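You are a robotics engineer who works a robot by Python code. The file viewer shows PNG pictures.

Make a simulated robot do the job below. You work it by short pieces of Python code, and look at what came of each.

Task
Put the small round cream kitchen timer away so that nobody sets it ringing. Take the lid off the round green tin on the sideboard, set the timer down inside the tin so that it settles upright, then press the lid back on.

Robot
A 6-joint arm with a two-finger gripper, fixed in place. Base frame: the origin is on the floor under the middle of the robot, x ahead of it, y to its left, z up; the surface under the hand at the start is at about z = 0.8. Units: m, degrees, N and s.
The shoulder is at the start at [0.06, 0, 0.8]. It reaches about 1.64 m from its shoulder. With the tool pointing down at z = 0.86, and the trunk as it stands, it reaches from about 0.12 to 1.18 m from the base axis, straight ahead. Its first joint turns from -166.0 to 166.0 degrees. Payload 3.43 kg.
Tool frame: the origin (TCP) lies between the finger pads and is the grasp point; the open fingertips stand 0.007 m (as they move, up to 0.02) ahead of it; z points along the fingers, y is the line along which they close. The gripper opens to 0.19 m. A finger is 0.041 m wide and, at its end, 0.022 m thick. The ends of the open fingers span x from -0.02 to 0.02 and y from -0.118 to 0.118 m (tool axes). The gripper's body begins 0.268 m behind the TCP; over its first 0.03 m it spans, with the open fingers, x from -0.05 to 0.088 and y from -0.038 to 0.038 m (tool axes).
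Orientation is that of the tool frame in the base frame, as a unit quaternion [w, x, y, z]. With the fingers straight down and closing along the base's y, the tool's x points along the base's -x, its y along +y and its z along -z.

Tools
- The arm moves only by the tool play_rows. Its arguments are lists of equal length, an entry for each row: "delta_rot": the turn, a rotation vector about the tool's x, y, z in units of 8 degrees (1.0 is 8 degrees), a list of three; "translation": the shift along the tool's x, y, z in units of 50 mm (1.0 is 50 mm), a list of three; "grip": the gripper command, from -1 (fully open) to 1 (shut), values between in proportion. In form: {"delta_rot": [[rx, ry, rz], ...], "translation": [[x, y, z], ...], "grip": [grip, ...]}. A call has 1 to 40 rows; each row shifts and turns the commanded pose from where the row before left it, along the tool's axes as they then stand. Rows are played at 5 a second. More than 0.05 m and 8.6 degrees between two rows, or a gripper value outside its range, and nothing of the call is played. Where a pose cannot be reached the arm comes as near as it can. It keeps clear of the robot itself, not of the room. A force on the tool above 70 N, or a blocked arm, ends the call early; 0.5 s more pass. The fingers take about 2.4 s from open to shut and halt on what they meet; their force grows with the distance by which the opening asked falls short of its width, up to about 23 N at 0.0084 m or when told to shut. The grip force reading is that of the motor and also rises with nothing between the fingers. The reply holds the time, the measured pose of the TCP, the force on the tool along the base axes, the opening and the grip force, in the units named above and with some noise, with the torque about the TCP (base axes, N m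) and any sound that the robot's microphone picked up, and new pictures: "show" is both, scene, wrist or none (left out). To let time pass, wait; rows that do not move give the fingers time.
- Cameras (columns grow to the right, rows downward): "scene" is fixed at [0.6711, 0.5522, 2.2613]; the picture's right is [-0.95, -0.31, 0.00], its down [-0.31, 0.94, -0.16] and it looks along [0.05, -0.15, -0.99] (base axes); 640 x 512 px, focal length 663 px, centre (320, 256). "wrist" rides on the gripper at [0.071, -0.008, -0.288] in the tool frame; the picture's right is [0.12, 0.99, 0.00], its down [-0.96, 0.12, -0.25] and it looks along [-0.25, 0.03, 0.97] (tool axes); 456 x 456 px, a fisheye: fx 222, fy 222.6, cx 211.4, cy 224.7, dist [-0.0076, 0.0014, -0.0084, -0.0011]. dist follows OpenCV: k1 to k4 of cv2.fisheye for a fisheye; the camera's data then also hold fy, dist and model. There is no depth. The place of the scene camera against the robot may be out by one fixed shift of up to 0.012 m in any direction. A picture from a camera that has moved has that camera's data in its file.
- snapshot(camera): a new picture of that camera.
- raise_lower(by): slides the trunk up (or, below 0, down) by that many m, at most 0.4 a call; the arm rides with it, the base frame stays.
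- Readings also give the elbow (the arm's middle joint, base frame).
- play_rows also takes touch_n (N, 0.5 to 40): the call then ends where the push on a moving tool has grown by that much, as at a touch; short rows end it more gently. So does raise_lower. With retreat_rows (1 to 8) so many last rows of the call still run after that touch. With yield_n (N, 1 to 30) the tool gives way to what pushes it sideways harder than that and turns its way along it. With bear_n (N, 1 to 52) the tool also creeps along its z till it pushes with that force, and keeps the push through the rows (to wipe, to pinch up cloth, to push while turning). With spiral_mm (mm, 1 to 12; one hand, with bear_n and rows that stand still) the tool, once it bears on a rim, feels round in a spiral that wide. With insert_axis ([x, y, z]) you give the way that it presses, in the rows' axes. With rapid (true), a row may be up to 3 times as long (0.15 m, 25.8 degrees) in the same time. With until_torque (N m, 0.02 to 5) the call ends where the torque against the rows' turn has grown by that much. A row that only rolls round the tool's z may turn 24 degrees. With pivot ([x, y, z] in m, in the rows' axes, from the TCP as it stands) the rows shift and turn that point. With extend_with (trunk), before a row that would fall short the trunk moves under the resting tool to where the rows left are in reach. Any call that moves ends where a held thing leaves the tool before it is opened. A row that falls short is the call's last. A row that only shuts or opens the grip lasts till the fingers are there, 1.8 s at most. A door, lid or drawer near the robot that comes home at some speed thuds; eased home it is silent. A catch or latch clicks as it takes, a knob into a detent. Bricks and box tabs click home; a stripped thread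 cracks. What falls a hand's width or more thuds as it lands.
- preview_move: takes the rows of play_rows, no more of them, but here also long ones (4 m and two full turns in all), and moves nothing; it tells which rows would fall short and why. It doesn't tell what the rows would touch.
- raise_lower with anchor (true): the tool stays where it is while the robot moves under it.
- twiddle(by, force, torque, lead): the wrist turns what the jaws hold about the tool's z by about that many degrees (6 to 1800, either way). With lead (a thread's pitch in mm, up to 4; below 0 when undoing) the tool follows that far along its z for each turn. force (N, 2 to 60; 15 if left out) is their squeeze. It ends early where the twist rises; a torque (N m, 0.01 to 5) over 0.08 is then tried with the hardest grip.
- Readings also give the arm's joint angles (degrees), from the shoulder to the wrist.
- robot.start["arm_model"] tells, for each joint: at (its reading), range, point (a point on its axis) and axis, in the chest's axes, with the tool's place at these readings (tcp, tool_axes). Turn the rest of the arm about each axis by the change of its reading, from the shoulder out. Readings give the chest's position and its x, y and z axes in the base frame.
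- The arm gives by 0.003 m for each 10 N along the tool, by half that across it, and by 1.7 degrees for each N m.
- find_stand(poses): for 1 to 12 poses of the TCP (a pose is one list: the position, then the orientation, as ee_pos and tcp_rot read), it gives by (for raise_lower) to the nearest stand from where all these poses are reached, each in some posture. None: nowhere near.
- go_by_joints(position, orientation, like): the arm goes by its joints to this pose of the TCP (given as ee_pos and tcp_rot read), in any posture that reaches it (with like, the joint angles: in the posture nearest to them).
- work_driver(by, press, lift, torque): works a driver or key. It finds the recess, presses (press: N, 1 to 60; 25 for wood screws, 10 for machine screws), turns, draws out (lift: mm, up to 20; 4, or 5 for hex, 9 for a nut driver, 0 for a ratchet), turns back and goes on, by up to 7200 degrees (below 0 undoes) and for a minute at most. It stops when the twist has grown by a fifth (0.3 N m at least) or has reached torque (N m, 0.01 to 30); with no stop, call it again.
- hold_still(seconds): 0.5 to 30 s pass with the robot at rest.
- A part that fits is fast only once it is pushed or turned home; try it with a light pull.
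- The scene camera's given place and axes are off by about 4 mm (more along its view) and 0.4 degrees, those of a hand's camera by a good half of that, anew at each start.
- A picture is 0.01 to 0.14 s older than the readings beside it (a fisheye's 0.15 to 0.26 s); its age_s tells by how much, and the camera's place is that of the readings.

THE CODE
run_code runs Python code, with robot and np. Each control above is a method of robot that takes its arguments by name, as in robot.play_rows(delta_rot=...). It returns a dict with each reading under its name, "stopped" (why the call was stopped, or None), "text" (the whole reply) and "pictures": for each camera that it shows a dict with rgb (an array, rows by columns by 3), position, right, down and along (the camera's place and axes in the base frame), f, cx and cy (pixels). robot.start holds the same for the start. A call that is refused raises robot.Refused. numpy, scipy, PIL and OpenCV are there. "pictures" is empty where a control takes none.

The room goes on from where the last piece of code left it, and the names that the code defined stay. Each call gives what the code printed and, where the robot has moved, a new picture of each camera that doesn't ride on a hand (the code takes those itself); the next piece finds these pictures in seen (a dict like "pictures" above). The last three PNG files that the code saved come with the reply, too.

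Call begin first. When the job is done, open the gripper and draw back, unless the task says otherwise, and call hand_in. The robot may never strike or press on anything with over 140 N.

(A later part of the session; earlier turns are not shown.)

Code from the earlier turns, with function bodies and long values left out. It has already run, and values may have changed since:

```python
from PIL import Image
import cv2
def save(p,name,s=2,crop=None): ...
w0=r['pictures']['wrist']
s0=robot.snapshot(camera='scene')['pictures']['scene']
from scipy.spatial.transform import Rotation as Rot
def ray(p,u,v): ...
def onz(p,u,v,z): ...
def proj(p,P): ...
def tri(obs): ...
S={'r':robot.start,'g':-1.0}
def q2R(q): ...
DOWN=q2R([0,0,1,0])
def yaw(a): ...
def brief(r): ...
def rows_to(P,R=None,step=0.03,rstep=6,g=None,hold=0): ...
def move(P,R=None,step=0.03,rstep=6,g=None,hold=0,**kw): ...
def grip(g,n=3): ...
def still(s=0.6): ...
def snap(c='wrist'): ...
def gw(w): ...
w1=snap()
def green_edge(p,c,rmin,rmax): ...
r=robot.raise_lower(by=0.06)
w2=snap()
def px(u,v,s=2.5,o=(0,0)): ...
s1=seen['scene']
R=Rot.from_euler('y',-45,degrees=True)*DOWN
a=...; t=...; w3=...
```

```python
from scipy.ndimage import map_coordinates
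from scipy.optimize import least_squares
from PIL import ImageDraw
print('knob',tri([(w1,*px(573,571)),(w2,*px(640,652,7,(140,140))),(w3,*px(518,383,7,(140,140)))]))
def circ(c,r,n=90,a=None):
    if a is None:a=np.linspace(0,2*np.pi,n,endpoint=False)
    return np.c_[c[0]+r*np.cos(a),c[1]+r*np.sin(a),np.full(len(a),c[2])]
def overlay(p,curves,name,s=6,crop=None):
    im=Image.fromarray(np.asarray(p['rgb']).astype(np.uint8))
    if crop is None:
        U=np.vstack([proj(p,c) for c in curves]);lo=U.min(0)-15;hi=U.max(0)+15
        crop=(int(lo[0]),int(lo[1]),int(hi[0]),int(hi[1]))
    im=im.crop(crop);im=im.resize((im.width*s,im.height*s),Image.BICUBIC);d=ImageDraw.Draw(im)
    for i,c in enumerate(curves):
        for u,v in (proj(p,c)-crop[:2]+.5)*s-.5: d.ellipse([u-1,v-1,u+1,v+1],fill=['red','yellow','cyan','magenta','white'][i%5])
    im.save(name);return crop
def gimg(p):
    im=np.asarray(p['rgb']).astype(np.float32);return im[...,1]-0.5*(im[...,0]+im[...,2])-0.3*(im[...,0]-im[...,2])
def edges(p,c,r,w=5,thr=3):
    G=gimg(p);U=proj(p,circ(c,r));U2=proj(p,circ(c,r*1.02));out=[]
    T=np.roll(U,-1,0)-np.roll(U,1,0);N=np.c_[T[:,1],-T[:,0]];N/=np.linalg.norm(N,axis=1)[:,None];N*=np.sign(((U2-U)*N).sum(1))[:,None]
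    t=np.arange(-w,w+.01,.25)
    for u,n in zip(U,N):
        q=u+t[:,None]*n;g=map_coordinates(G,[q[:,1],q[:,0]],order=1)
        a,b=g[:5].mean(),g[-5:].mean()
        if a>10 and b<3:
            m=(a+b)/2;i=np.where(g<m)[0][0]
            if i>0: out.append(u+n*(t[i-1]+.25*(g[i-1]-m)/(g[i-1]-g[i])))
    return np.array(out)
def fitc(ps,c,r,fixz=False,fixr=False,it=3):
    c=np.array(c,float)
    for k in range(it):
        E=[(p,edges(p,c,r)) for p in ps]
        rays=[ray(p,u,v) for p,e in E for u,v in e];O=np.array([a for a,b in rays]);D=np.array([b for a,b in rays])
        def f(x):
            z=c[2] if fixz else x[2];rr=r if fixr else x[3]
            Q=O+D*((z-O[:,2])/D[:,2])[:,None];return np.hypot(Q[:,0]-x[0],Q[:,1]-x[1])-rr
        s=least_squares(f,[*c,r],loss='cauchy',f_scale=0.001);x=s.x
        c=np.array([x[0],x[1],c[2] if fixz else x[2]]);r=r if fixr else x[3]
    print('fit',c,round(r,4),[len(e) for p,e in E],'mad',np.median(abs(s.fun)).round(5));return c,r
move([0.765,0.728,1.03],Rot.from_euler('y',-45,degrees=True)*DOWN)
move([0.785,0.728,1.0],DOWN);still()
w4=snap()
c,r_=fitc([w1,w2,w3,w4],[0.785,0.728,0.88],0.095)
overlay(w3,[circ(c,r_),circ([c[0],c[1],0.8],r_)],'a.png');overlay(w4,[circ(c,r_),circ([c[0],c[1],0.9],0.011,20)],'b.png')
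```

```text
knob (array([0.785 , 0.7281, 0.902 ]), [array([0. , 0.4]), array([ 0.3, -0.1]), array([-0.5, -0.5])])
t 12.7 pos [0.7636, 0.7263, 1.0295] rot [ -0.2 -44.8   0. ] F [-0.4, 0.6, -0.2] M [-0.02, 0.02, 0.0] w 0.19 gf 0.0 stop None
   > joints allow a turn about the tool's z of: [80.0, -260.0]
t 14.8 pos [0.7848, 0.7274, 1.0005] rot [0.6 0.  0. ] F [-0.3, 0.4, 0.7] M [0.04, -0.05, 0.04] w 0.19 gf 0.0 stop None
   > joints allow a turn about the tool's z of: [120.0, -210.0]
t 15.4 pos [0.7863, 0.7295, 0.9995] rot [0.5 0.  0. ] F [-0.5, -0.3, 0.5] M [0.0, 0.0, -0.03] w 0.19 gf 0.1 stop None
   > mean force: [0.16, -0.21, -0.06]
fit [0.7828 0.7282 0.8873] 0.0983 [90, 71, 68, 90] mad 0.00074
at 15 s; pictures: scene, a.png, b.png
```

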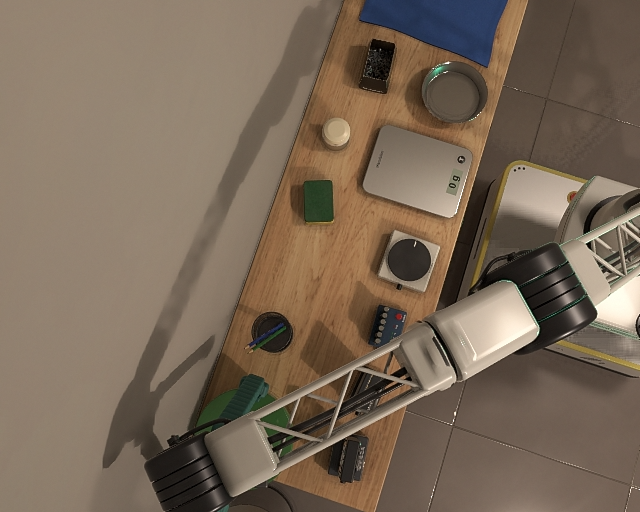

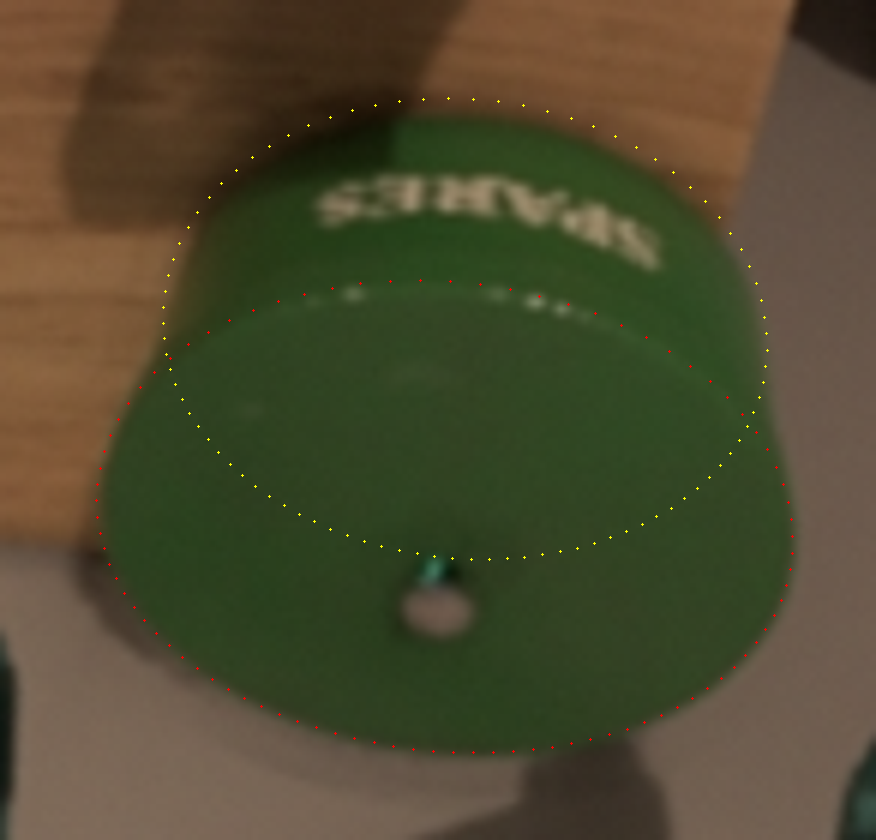

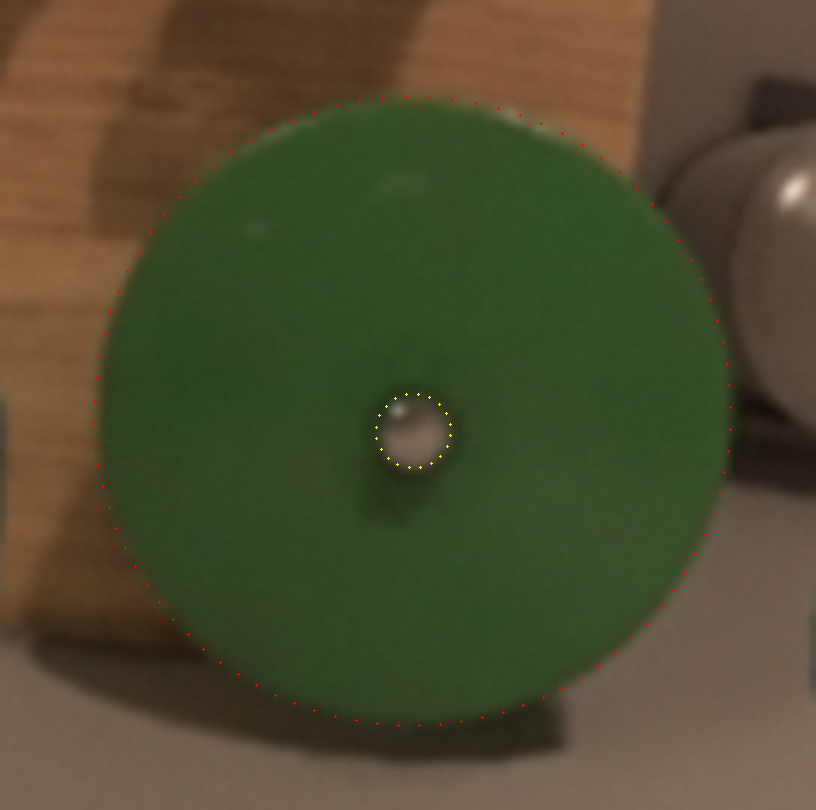

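```python
grip(gw(0.05),10);still()
w5=snap();save(w5,'w.png',2.5)
def ortho(p,z,xr=(0.42,0.95),yr=(-0.15,0.9),res=0.001,off=(0,0,0)):
    ys=np.arange(yr[1],yr[0],-res);xs=np.arange(xr[1],xr[0],-res)
    Y,X=np.meshgrid(ys,xs);P=np.c_[X.ravel(),Y.ravel(),np.full(X.size,z)]-off
    U=proj(p,P).astype(np.float32)
    im=cv2.remap(np.asarray(p['rgb']).astype(np.uint8),U[:,0].reshape(X.shape),U[:,1].reshape(X.shape),cv2.INTER_CUBIC)
    for y in np.arange(np.ceil(yr[0]*10)/10,yr[1],0.1):
        for x in np.arange(np.ceil(xr[0]*10)/10,xr[1],0.1):
            cv2.circle(im,(int((yr[1]-y)/res),int((xr[1]-x)/res)),2,(255,255,0),-1)
        cv2.putText(im,'%.1f'%y,(int((yr[1]-y)/res)-10,12),0,0.4,(255,255,255))
    for x in np.arange(np.ceil(xr[0]*10)/10,xr[1],0.1): cv2.putText(im,'%.1f'%x,(2,int((xr[1]-x)/res)+4),0,0.4,(255,255,255))
    return im
cs,rs=fitc([s0],[0.772,0.741,0.887],0.098,fixz=True)
off=np.r_[c[:2]-cs[:2],0];print(off)
o1=ortho(s1,0.8,off=off);o2=ortho(w2,0.8)
for o in (o1,o2): cv2.circle(o,(int((0.9-0.37)*1000),int((0.95-0.73)*1000)),98,(255,0,0),1)
Image.fromarray(np.vstack([o1,o2])).save('o.png')
```

```text
t 19.3 pos [0.786, 0.7276, 1.0004] rot [ 0.2  0.  -0.1] F [0.0, 0.4, 0.1] M [0.0, -0.01, -0.03] w 0.0505 gf 0.0 stop None
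   > mean force: [-0.12, -0.08, 0.0]
   > joints allow a turn about the tool's z of: [120.0, -210.0]
t 19.9 pos [0.786, 0.7276, 1.0004] rot [ 0.2  0.  -0.1] F [0.7, -1.2, 0.3] M [0.03, 0.01, 0.0] w 0.0505 gf 0.1 stop None
   > mean force: [-0.24, -0.16, -0.08]
fit [0.7716 0.7397 0.887 ] 0.1 [90] mad 0.00031
[ 0.0112 -0.0115  0.    ]
at 20 s; pictures: scene, w.png, o.png
```

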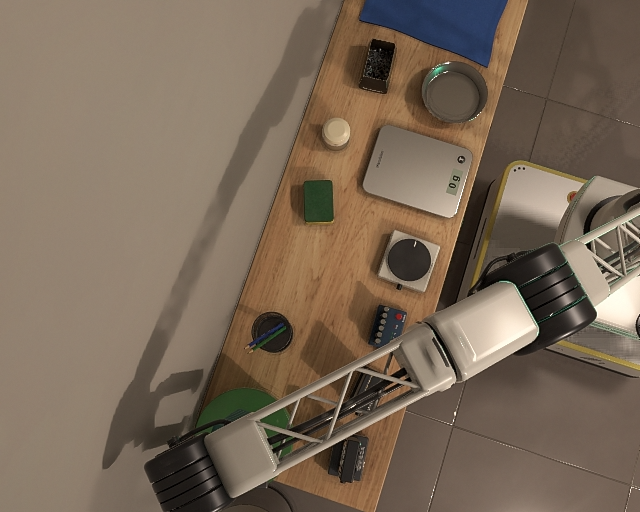

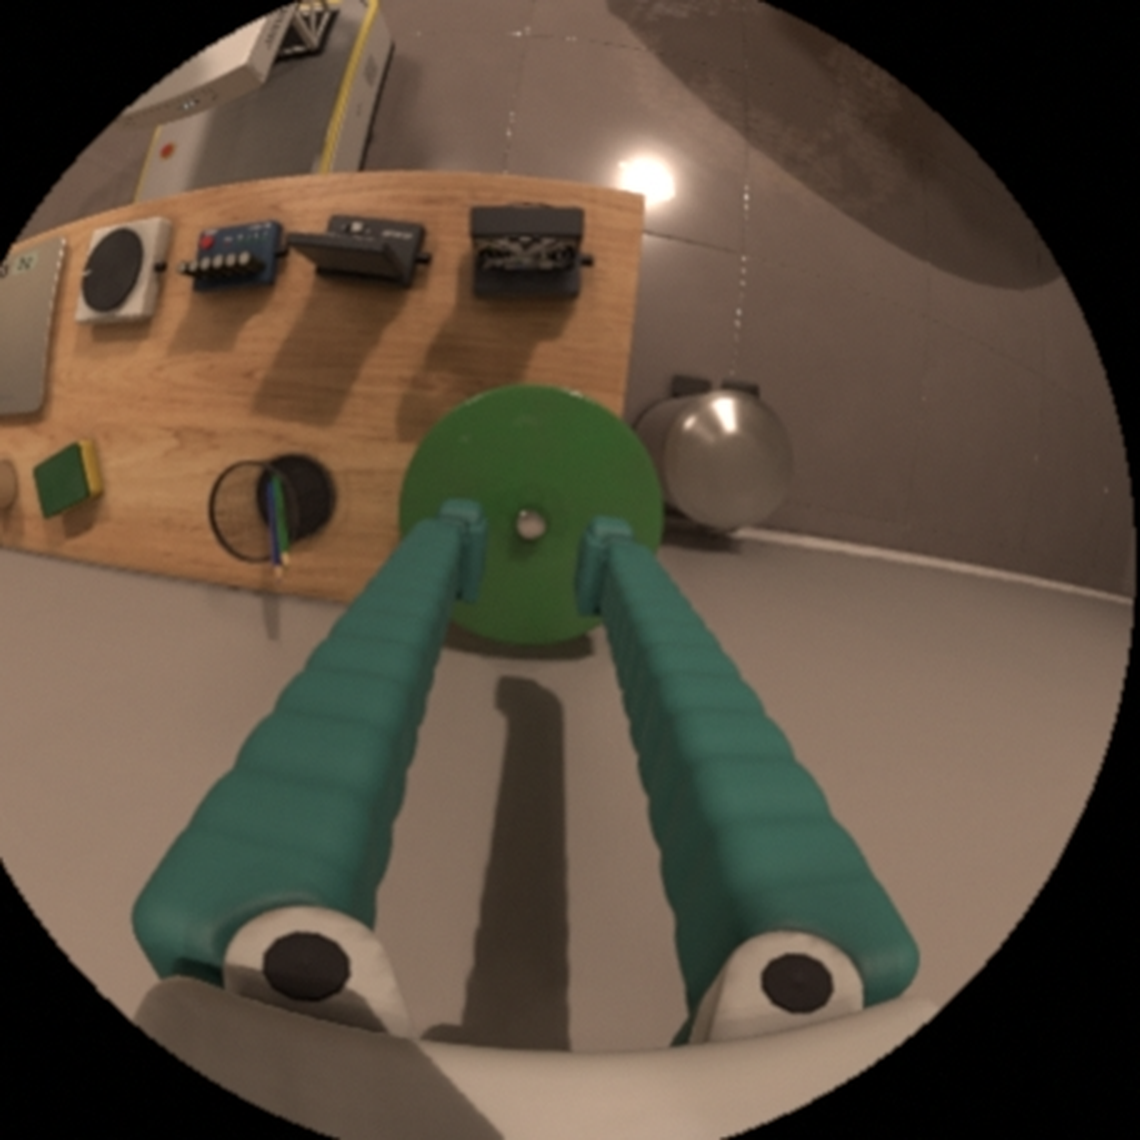

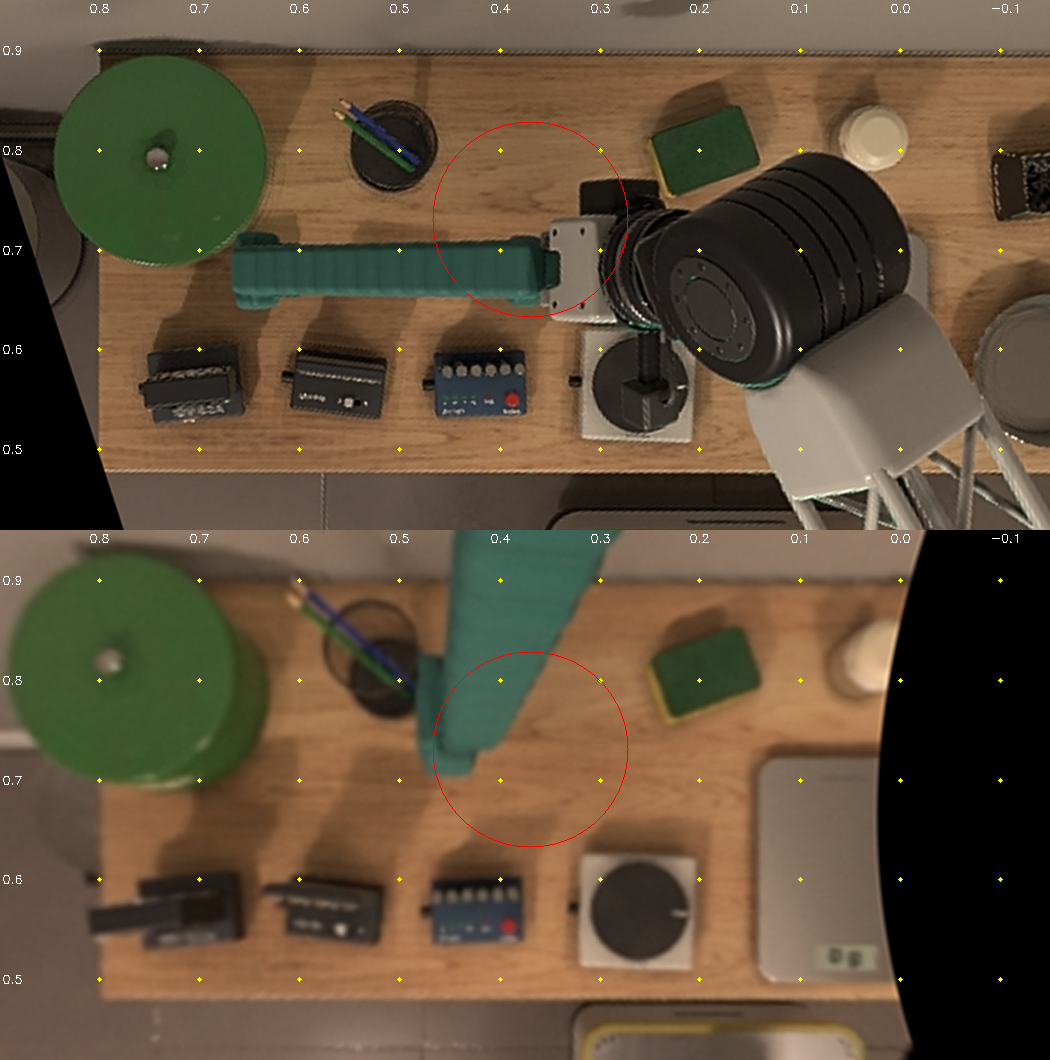

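```python
move([0.783,0.728,0.945],DOWN,step=0.015,g=gw(0.04));still()
w6=snap()
c6,_=fitc([w6],c,r_,fixz=True)
tcp=np.array(S['r']['ee_pos'])
overlay(w6,[circ(c6,r_),circ([c6[0],c6[1],0.902],0.011,20),np.array([tcp,tcp-[0,0,0.02]])],'a.png')
```

```text
t 21.2 pos [0.7833, 0.729, 0.9435] rot [ 0.2  0.1 -0.1] F [0.1, -0.6, 0.0] M [0.01, 0.01, 0.0] w 0.0404 gf 0.1 stop None
   > joints allow a turn about the tool's z of: [120.0, -210.0]
t 21.8 pos [0.7834, 0.7289, 0.9435] rot [ 0.2  0.  -0.1] F [-0.1, -0.6, -0.3] M [0.0, 0.02, 0.0] w 0.0404 gf 0.0 stop None
   > mean force: [0.11, 0.16, -0.08]
fit [0.7841 0.7287 0.8873] 0.098 [71] mad 0.00022
at 22 s; pictures: scene, a.png
```

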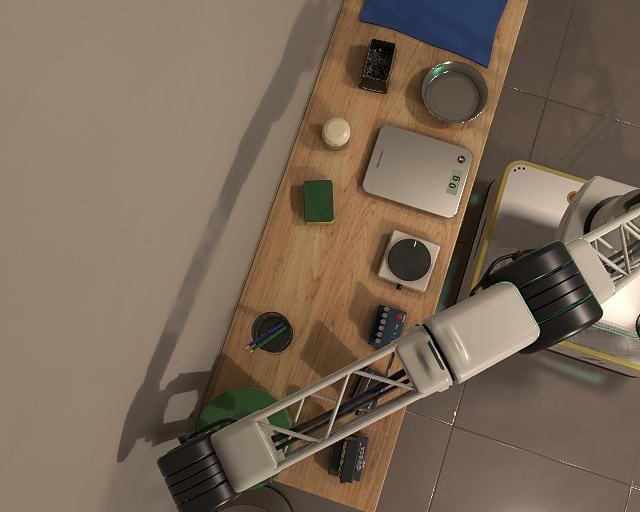

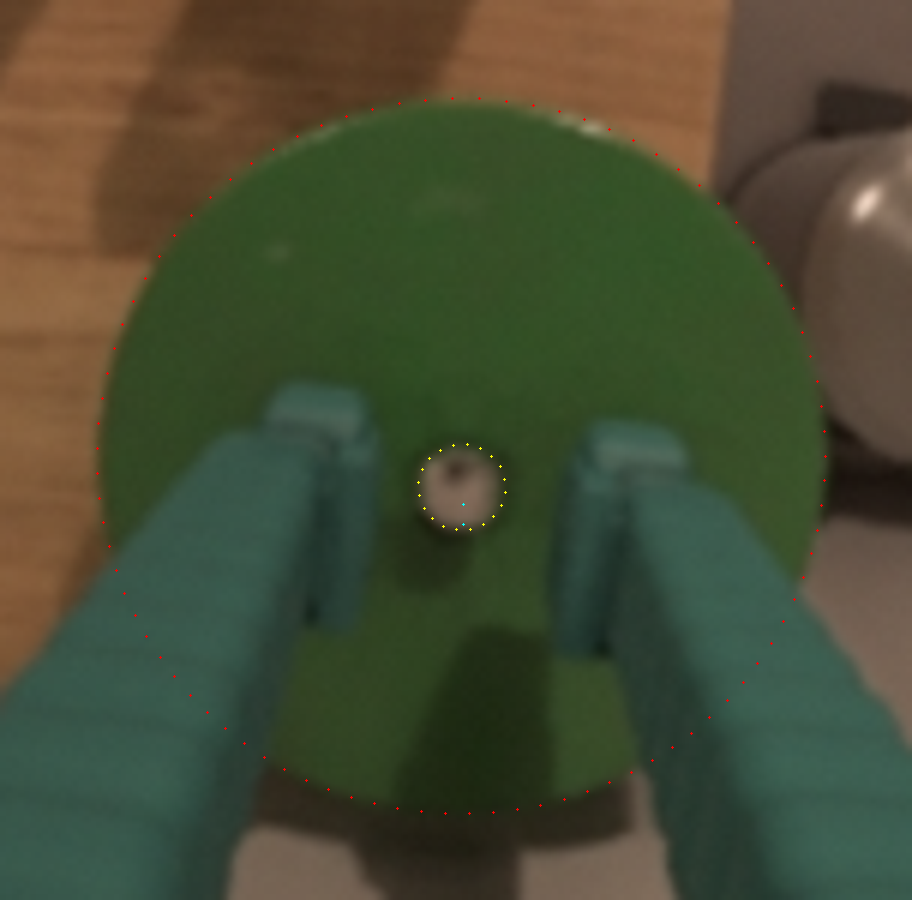

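```python
move([0.784,0.7283,0.918],DOWN,step=0.01)
move([0.784,0.7283,0.897],DOWN,step=0.0015,touch_n=2.5);still()
w7=snap()
c7,_=fitc([w7],c,r_,fixz=True)
overlay(w7,[circ(c7,r_),circ([c7[0],c7[1],0.902],0.011,20)],'a.png')
```

```text
t 22.9 pos [0.7845, 0.728, 0.9178] rot [ 0.2  0.1 -0.1] F [1.3, 1.2, 0.3] M [0.01, -0.02, 0.0] w 0.0404 gf 0.1 stop None
   > joints allow a turn about the tool's z of: [120.0, -210.0]
t 25.2 pos [0.7845, 0.7271, 0.9105] rot [-0.3 -0.1 -0.1] F [0.3, -1.1, 1.3] M [0.02, 0.02, 0.02] w 0.0399 gf 0.1 stop stopped in row 9: the force on the tool changed by as much as was asked; the commanded pose now lies on the row's line, as far along as the tool got
   > joints allow a turn about the tool's z of: [120.0, -210.0]
   > stopped in row 9: the force on the tool changed by as much as was asked; the commanded pose now lies on the row's line, as far along as the tool got
t 25.8 pos [0.7845, 0.7272, 0.9105] rot [-0.3 -0.1 -0.2] F [-0.8, 0.4, 1.9] M [0.02, 0.02, -0.01] w 0.0399 gf 0.1 stop None
   > mean force: [0.1, -0.18, 1.76]
fit [0.784  0.7283 0.8873] 0.0977 [71] mad 0.00021
at 26 s; pictures: scene, a.png
```

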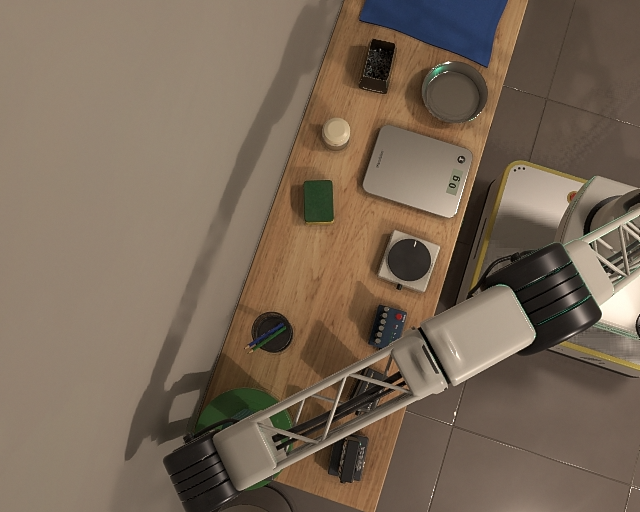

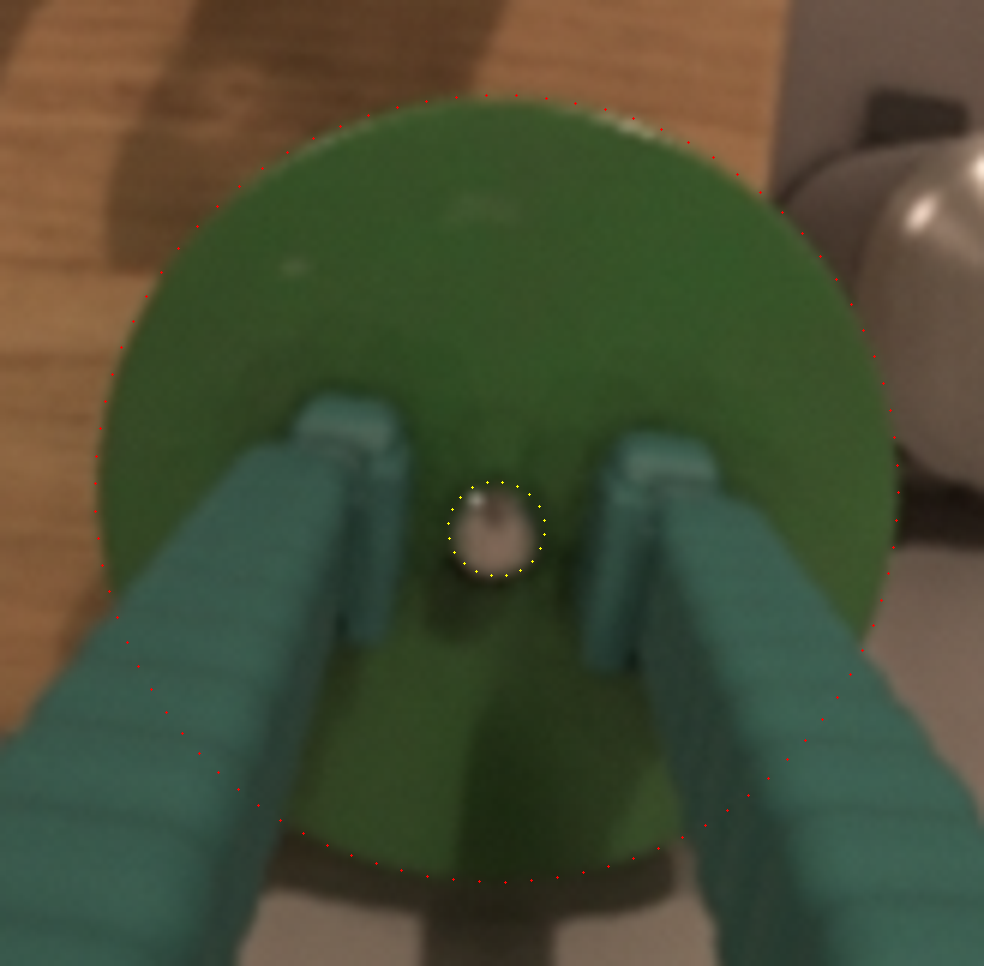

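```python
move([0.7843,0.728,0.9122],DOWN);still()
grip(gw(0.026),2);grip(1,5);still(1)
G0=S['r'];w8=snap()
c8,_=fitc([w8],[c7[0],c7[1],0.889],r_,fixz=True)
overlay(w8,[circ(c8,r_)],'a.png')
```

```text
t 26.4 pos [0.7841, 0.7281, 0.9117] rot [0.1 0.  0.3] F [1.0, 0.2, -0.9] M [0.08, 0.04, -0.02] w 0.0403 gf 0.1 stop None
   > joints allow a turn about the tool's z of: [120.0, -210.0]
t 27.0 pos [0.784, 0.7284, 0.9118] rot [0.2 0.1 0.3] F [-0.3, 0.1, 0.1] M [-0.03, -0.02, 0.03] w 0.0403 gf 0.0 stop None
   > mean force: [0.04, 0.15, -0.13]
t 27.9 pos [0.7837, 0.7286, 0.912] rot [0.2 0.1 0.3] F [-0.4, -0.8, 0.0] M [0.02, -0.01, 0.03] w 0.0264 gf 0.1 stop None
   > mean force: [0.01, 0.1, -0.11]
   > joints allow a turn about the tool's z of: [120.0, -210.0]
t 29.7 pos [0.7841, 0.7277, 0.9114] rot [0.2 0.1 0.3] F [-0.7, -0.9, -0.1] M [0.0, -0.03, -0.03] w 0.0206 gf 22.7 stop None
   > mean force: [-0.15, -0.77, -0.02]
   > joints allow a turn about the tool's z of: [120.0, -210.0]
t 30.7 pos [0.7841, 0.7277, 0.9114] rot [0.1 0.1 0.3] F [-0.5, -0.2, 0.0] M [-0.01, 0.01, 0.03] w 0.0206 gf 22.1 stop None
   > mean force: [-0.21, -1.18, -0.24]
fit [0.7825 0.7298 0.889 ] 0.097 [70] mad 0.00023
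at 31 s; pictures: scene, a.png
```

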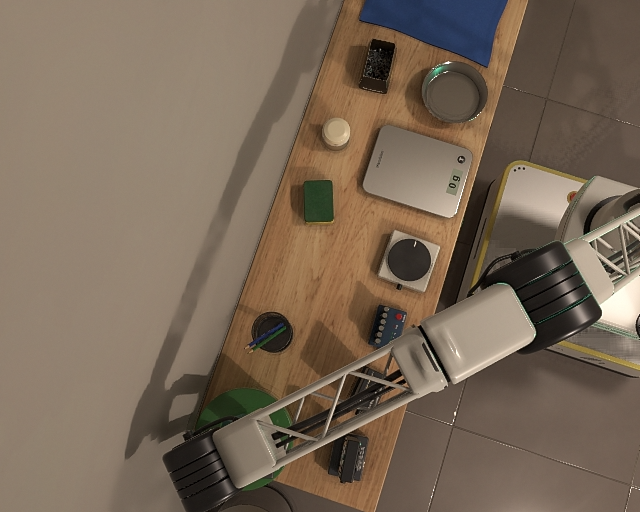

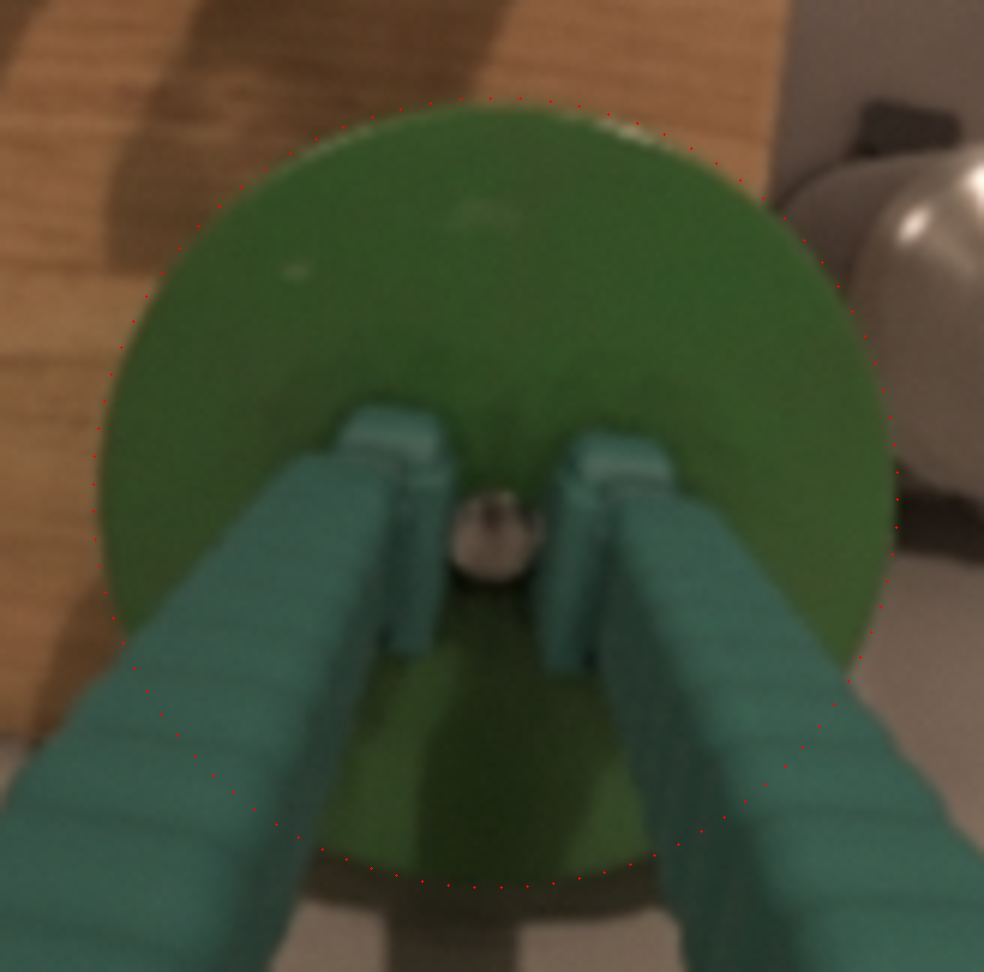

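```python
def rel(d,n=1,hold=0,rot=(0,0,0),**kw):
    R0=q2R(S['r']['tcp_rot'])
    t=(R0.inv().apply(np.array(d,float)/n)/0.05).tolist();rr=(R0.inv().apply(np.array(rot,float)/n)/8).tolist()
    r=robot.play_rows(delta_rot=[rr]*n+[[0,0,0]]*hold,translation=[t]*n+[[0,0,0]]*hold,grip=[S['g']]*(n+hold),**kw);S['r']=r;brief(r);return r
for i in range(5):
    r=rel([0,0,0.002],2,hold=3)
w9=snap();save(w9,'w.png',2.5)
```

```text
t 32.6 pos [0.7832, 0.7284, 0.9141] rot [0.1 0.  0.3] F [0.2, 0.2, -2.0] M [-0.03, -0.03, -0.01] w 0.0206 gf 23.2 stop None
   > mean force: [0.89, -0.58, -0.54]
   > joints allow a turn about the tool's z of: [120.0, -210.0]
   > heard: pop
t 33.6 pos [0.7827, 0.7286, 0.9155] rot [0.1 0.1 0.3] F [0.3, -0.5, -0.5] M [-0.02, -0.01, -0.03] w 0.0206 gf 23.2 stop None
   > mean force: [0.54, -0.36, -1.29]
   > joints allow a turn about the tool's z of: [120.0, -210.0]
t 34.7 pos [0.783, 0.7293, 0.9172] rot [0.1 0.1 0.3] F [0.3, 0.0, -1.2] M [-0.03, -0.01, 0.01] w 0.0206 gf 22.1 stop None
   > mean force: [0.07, -0.16, -1.41]
   > joints allow a turn about the tool's z of: [120.0, -210.0]
t 35.8 pos [0.7828, 0.7282, 0.9204] rot [0.1 0.1 0.3] F [-0.6, 0.1, -1.9] M [0.02, 0.03, -0.03] w 0.0206 gf 22.8 stop None
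   > mean force: [0.18, 0.08, -1.28]
   > joints allow a turn about the tool's z of: [120.0, -210.0]
t 36.9 pos [0.7839, 0.7299, 0.9232] rot [0.1 0.1 0.3] F [0.0, 1.2, -0.5] M [-0.02, 0.01, -0.02] w 0.0206 gf 22.5 stop None
   > mean force: [-0.28, -0.48, -1.47]
   > joints allow a turn about the tool's z of: [120.0, -210.0]
at 37 s; pictures: scene, w.png
```

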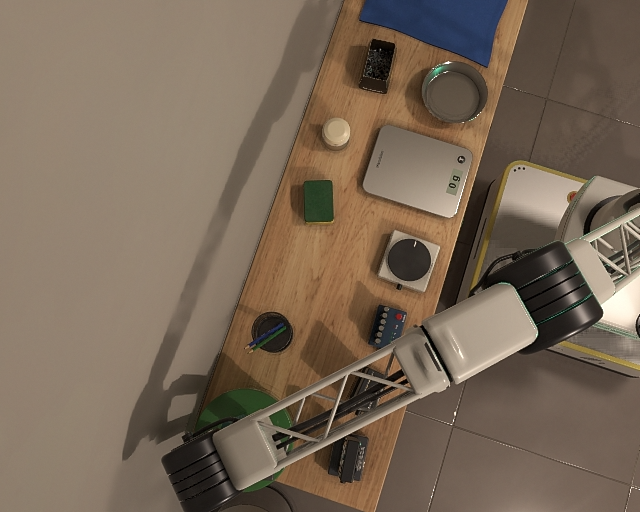

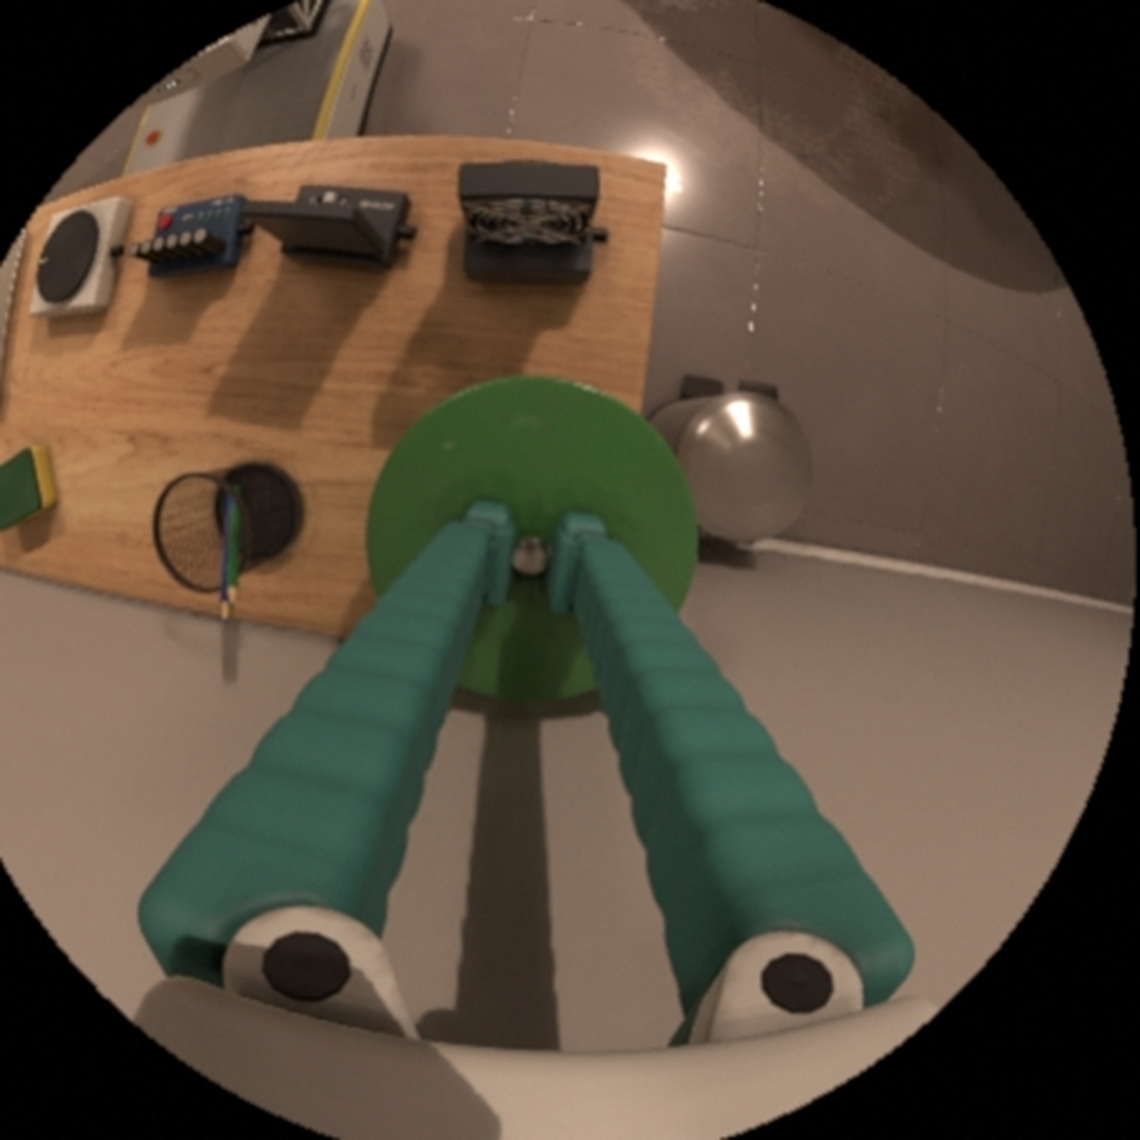

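```python
move([0.784,0.728,0.95],DOWN,step=0.005,hold=2)
move([0.778,0.722,1.05],DOWN,step=0.012,hold=2)
w10=snap();save(w10,'w0.png',2)
move([0.74,0.357,1.05],DOWN,step=0.02,hold=2);still()
w11=snap();save(w11,'w.png',2.5)
s2=snap('scene');save(s2,'s.png',6,(170,360,330,512))
```

```text
t 38.6 pos [0.7827, 0.7279, 0.9492] rot [-0.2 -0.1 -0.1] F [0.3, 0.1, -0.9] M [0.01, 0.03, -0.01] w 0.0206 gf 22.4 stop None
   > mean force: [0.11, 0.57, -1.09]
   > joints allow a turn about the tool's z of: [120.0, -210.0]
t 41.0 pos [0.7765, 0.7197, 1.0499] rot [ 0.2  0.1 -0.1] F [0.7, 0.0, -1.8] M [-0.01, -0.02, 0.0] w 0.0206 gf 22.7 stop None
   > mean force: [-0.19, -0.19, -0.58]
   > joints allow a turn about the tool's z of: [120.0, -210.0]
t 45.3 pos [0.7419, 0.3588, 1.0489] rot [ 0.  -0.1  0.3] F [0.6, 0.1, -2.0] M [-0.04, 0.04, 0.0] w 0.0206 gf 22.8 stop None
   > mean force: [-0.39, -0.56, -1.5]
   > joints allow a turn about the tool's z of: [140.0, -200.0]
t 45.9 pos [0.7419, 0.3587, 1.0491] rot [ 0.1 -0.2  0.3] F [0.0, 0.3, -0.6] M [0.03, 0.0, 0.01] w 0.0206 gf 23.0 stop None
   > mean force: [-0.21, -0.31, -1.2]
at 46 s; pictures: scene, w0.png, w.png, s.png
```

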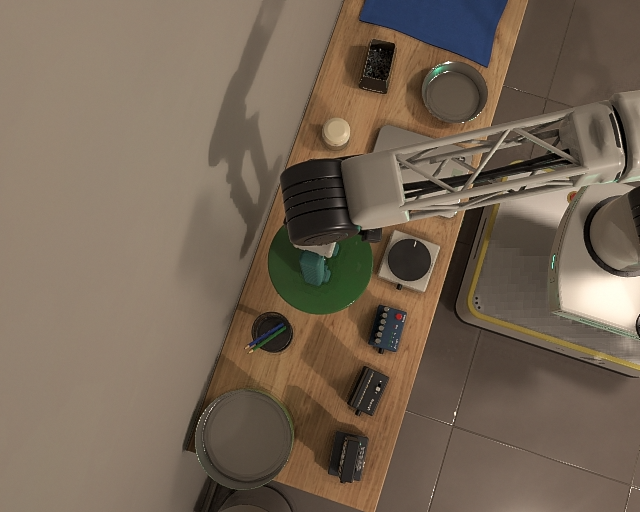

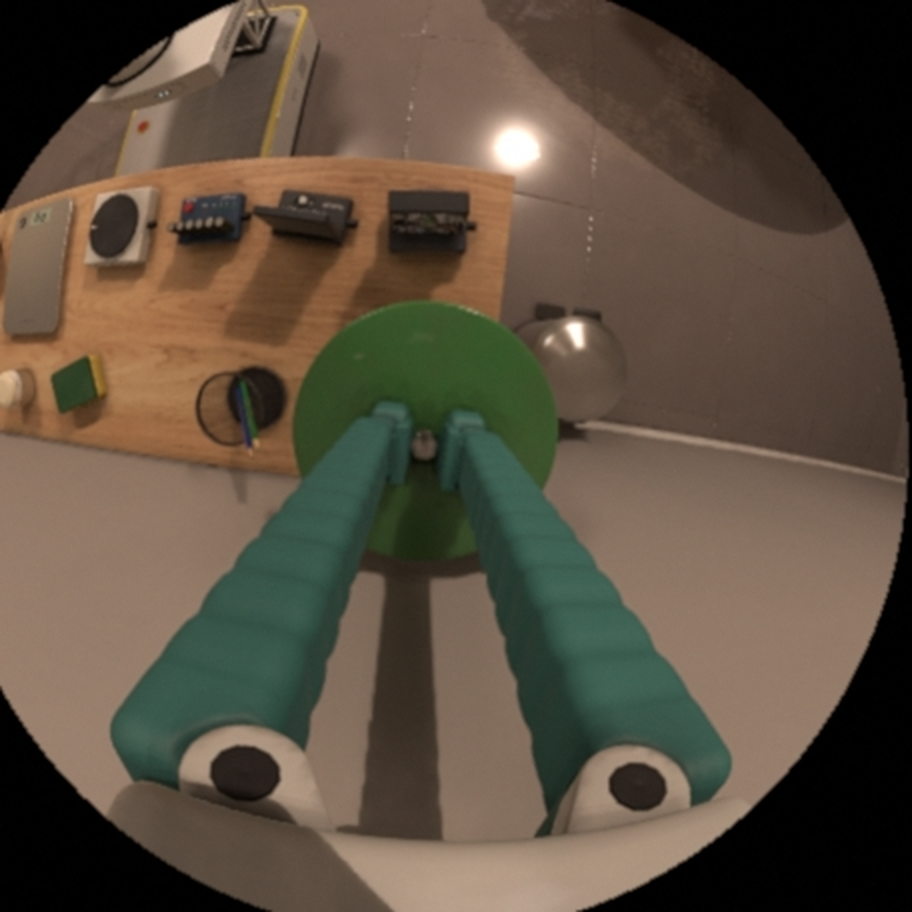

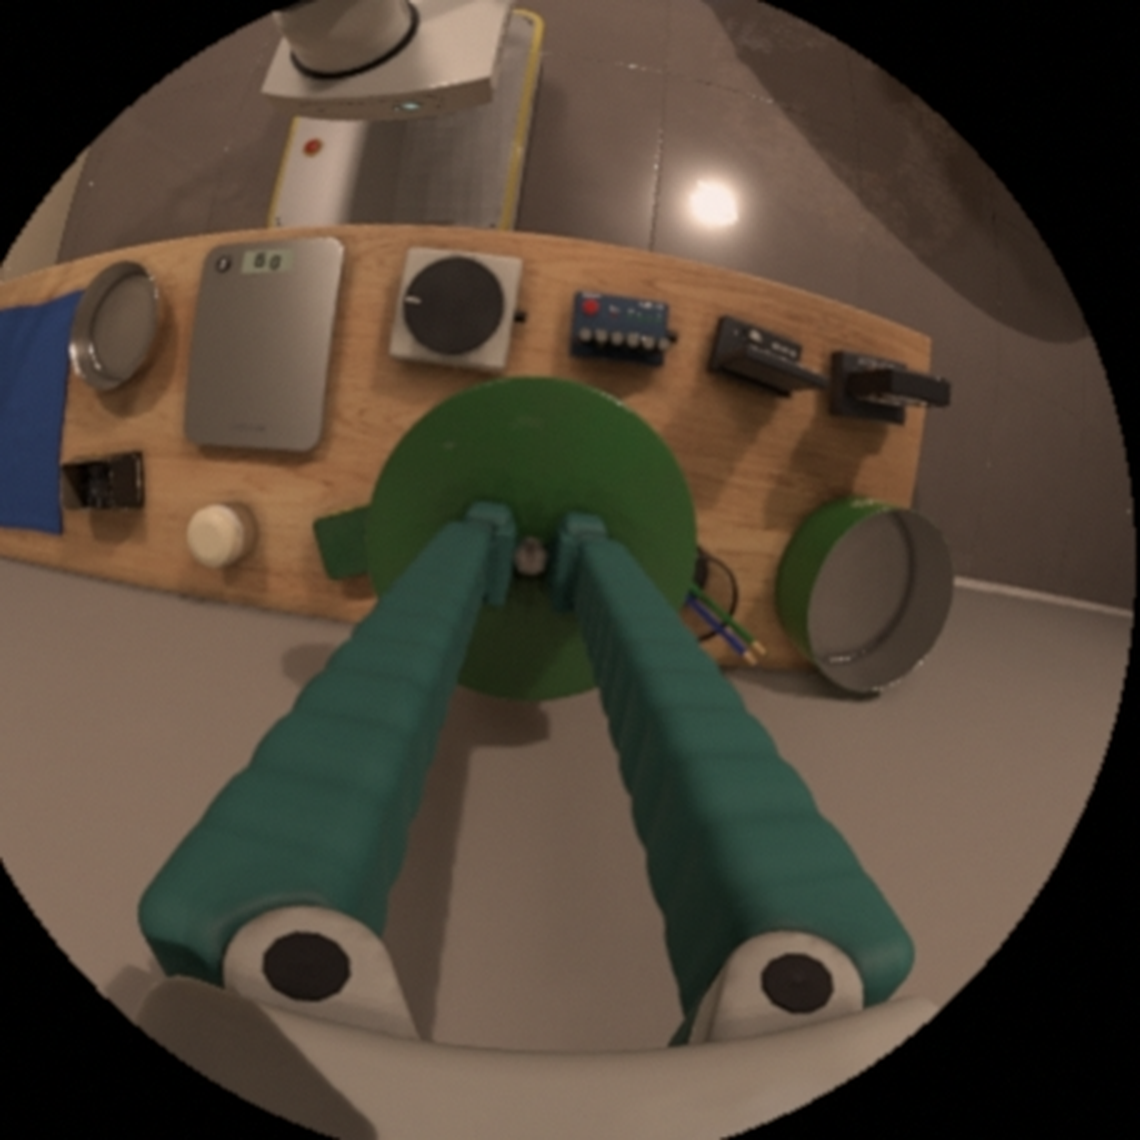

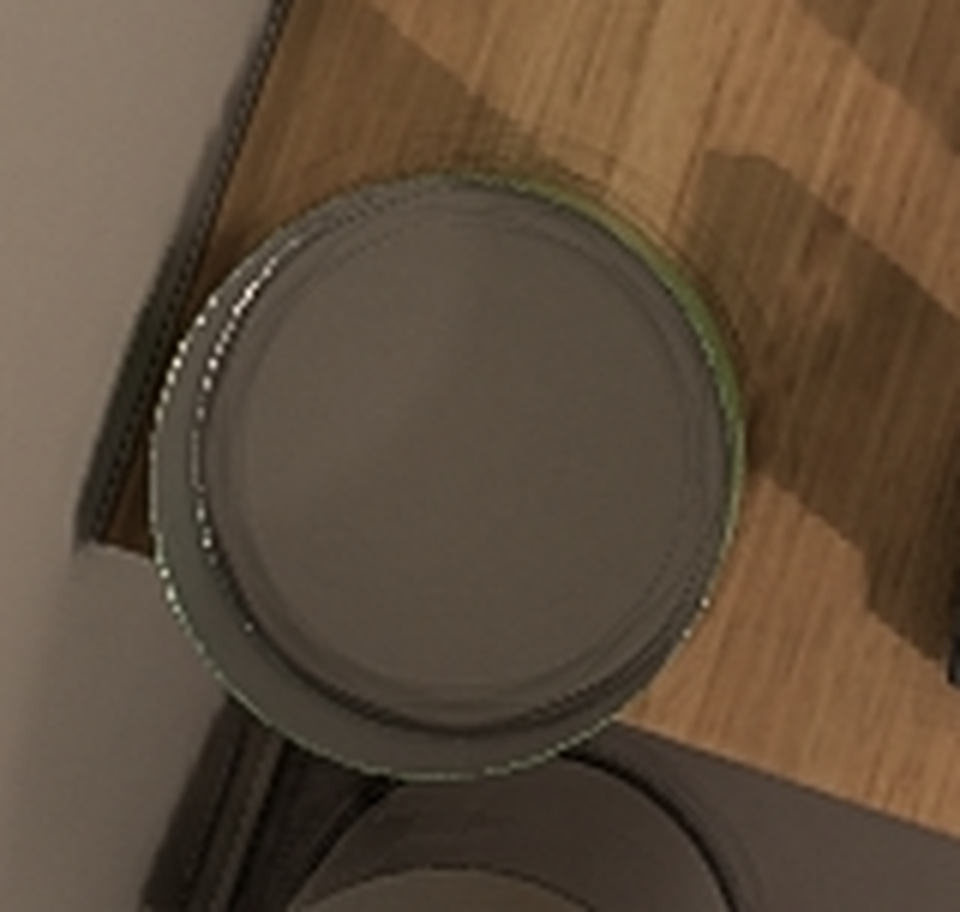

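```python
move([0.740,0.356,0.94],DOWN,step=0.015,hold=2)
move([0.740,0.356,0.86],DOWN,step=0.005,hold=2,touch_n=3)
w12=snap();save(w12,'w.png',2.5)
```

```text
t 48.2 pos [0.7418, 0.355, 0.94] rot [ 0.  -0.1 -0.1] F [0.9, -0.6, -0.8] M [-0.01, -0.01, -0.02] w 0.0206 gf 22.7 stop None
   > mean force: [-0.03, -0.35, -0.86]
   > joints allow a turn about the tool's z of: [140.0, -200.0]
t 52.1 pos [0.7398, 0.357, 0.8609] rot [ 0.  -0.1 -0.1] F [0.6, 0.5, -1.6] M [0.07, 0.0, 0.02] w 0.0206 gf 22.7 stop None
   > mean force: [-0.23, -0.49, -1.67]
   > joints allow a turn about the tool's z of: [140.0, -200.0]
at 52 s; pictures: scene, w.png
```

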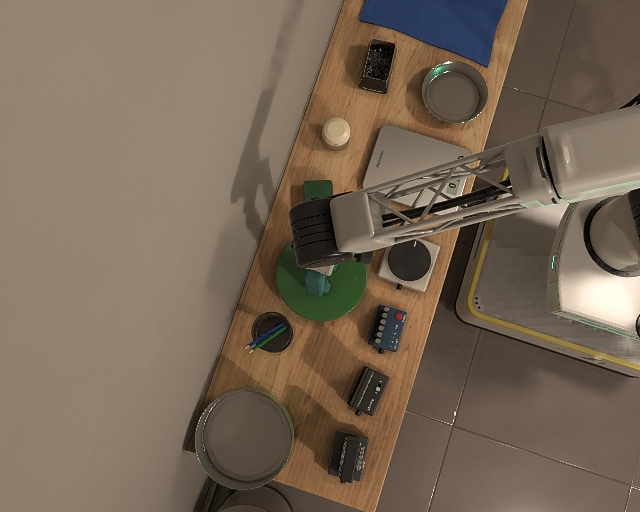

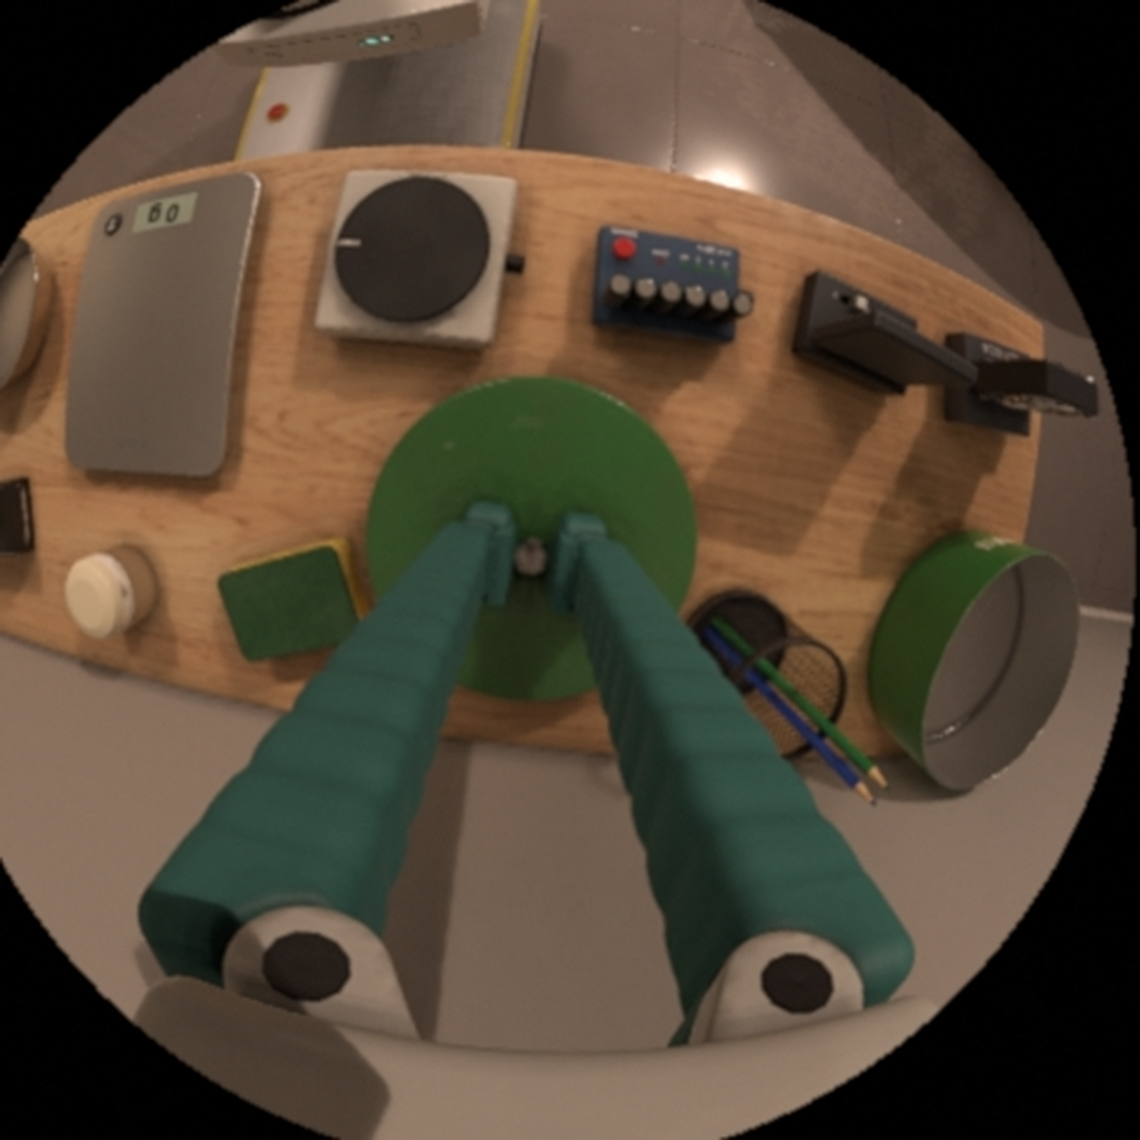

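```python
move([0.740,0.357,0.818],DOWN,step=0.0015,touch_n=2.5);still()
L0=S['r']
```

```text
t 55.9 pos [0.7393, 0.3545, 0.8407] rot [ 0.  -0.1 -0.1] F [-0.1, -0.8, -1.1] M [0.01, 0.01, -0.02] w 0.0206 gf 22.5 stop stopped in row 16: the force on the tool changed by as much as was asked; the commanded pose now lies on the row's line, as far along as the tool got
   > joints allow a turn about the tool's z of: [140.0, -200.0]
   > stopped in row 16: the force on the tool changed by as much as was asked; the commanded pose now lies on the row's line, as far along as the tool got
t 56.5 pos [0.7393, 0.3544, 0.8407] rot [ 0.  -0.1 -0.1] F [0.0, -0.1, -0.7] M [-0.01, 0.01, 0.01] w 0.0206 gf 23.1 stop None
   > mean force: [-0.1, 0.13, -1.31]
at 56 s; pictures: scene
```

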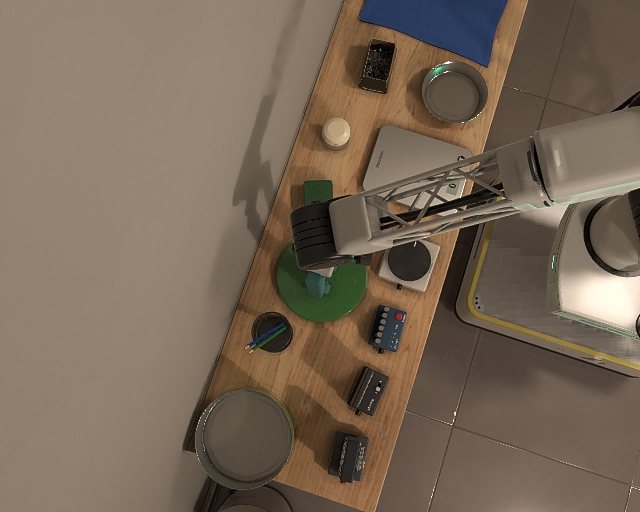

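```python
for i in range(14):
    r=rel([0,0,-0.001],1,hold=3)
    if r['mean force'][2]>0.3: break
L0=S['r']
w13=snap();save(w13,'w.png',2.5)
```

```text
t 57.4 pos [0.7391, 0.3545, 0.8404] rot [ 0.  -0.1 -0.1] F [-1.4, -0.6, 1.9] M [0.05, 0.0, 0.04] w 0.0206 gf 22.6 stop None
   > mean force: [-1.5, -0.9, 2.49]
   > joints allow a turn about the tool's z of: [140.0, -200.0]
at 57 s; pictures: scene, w.png
```

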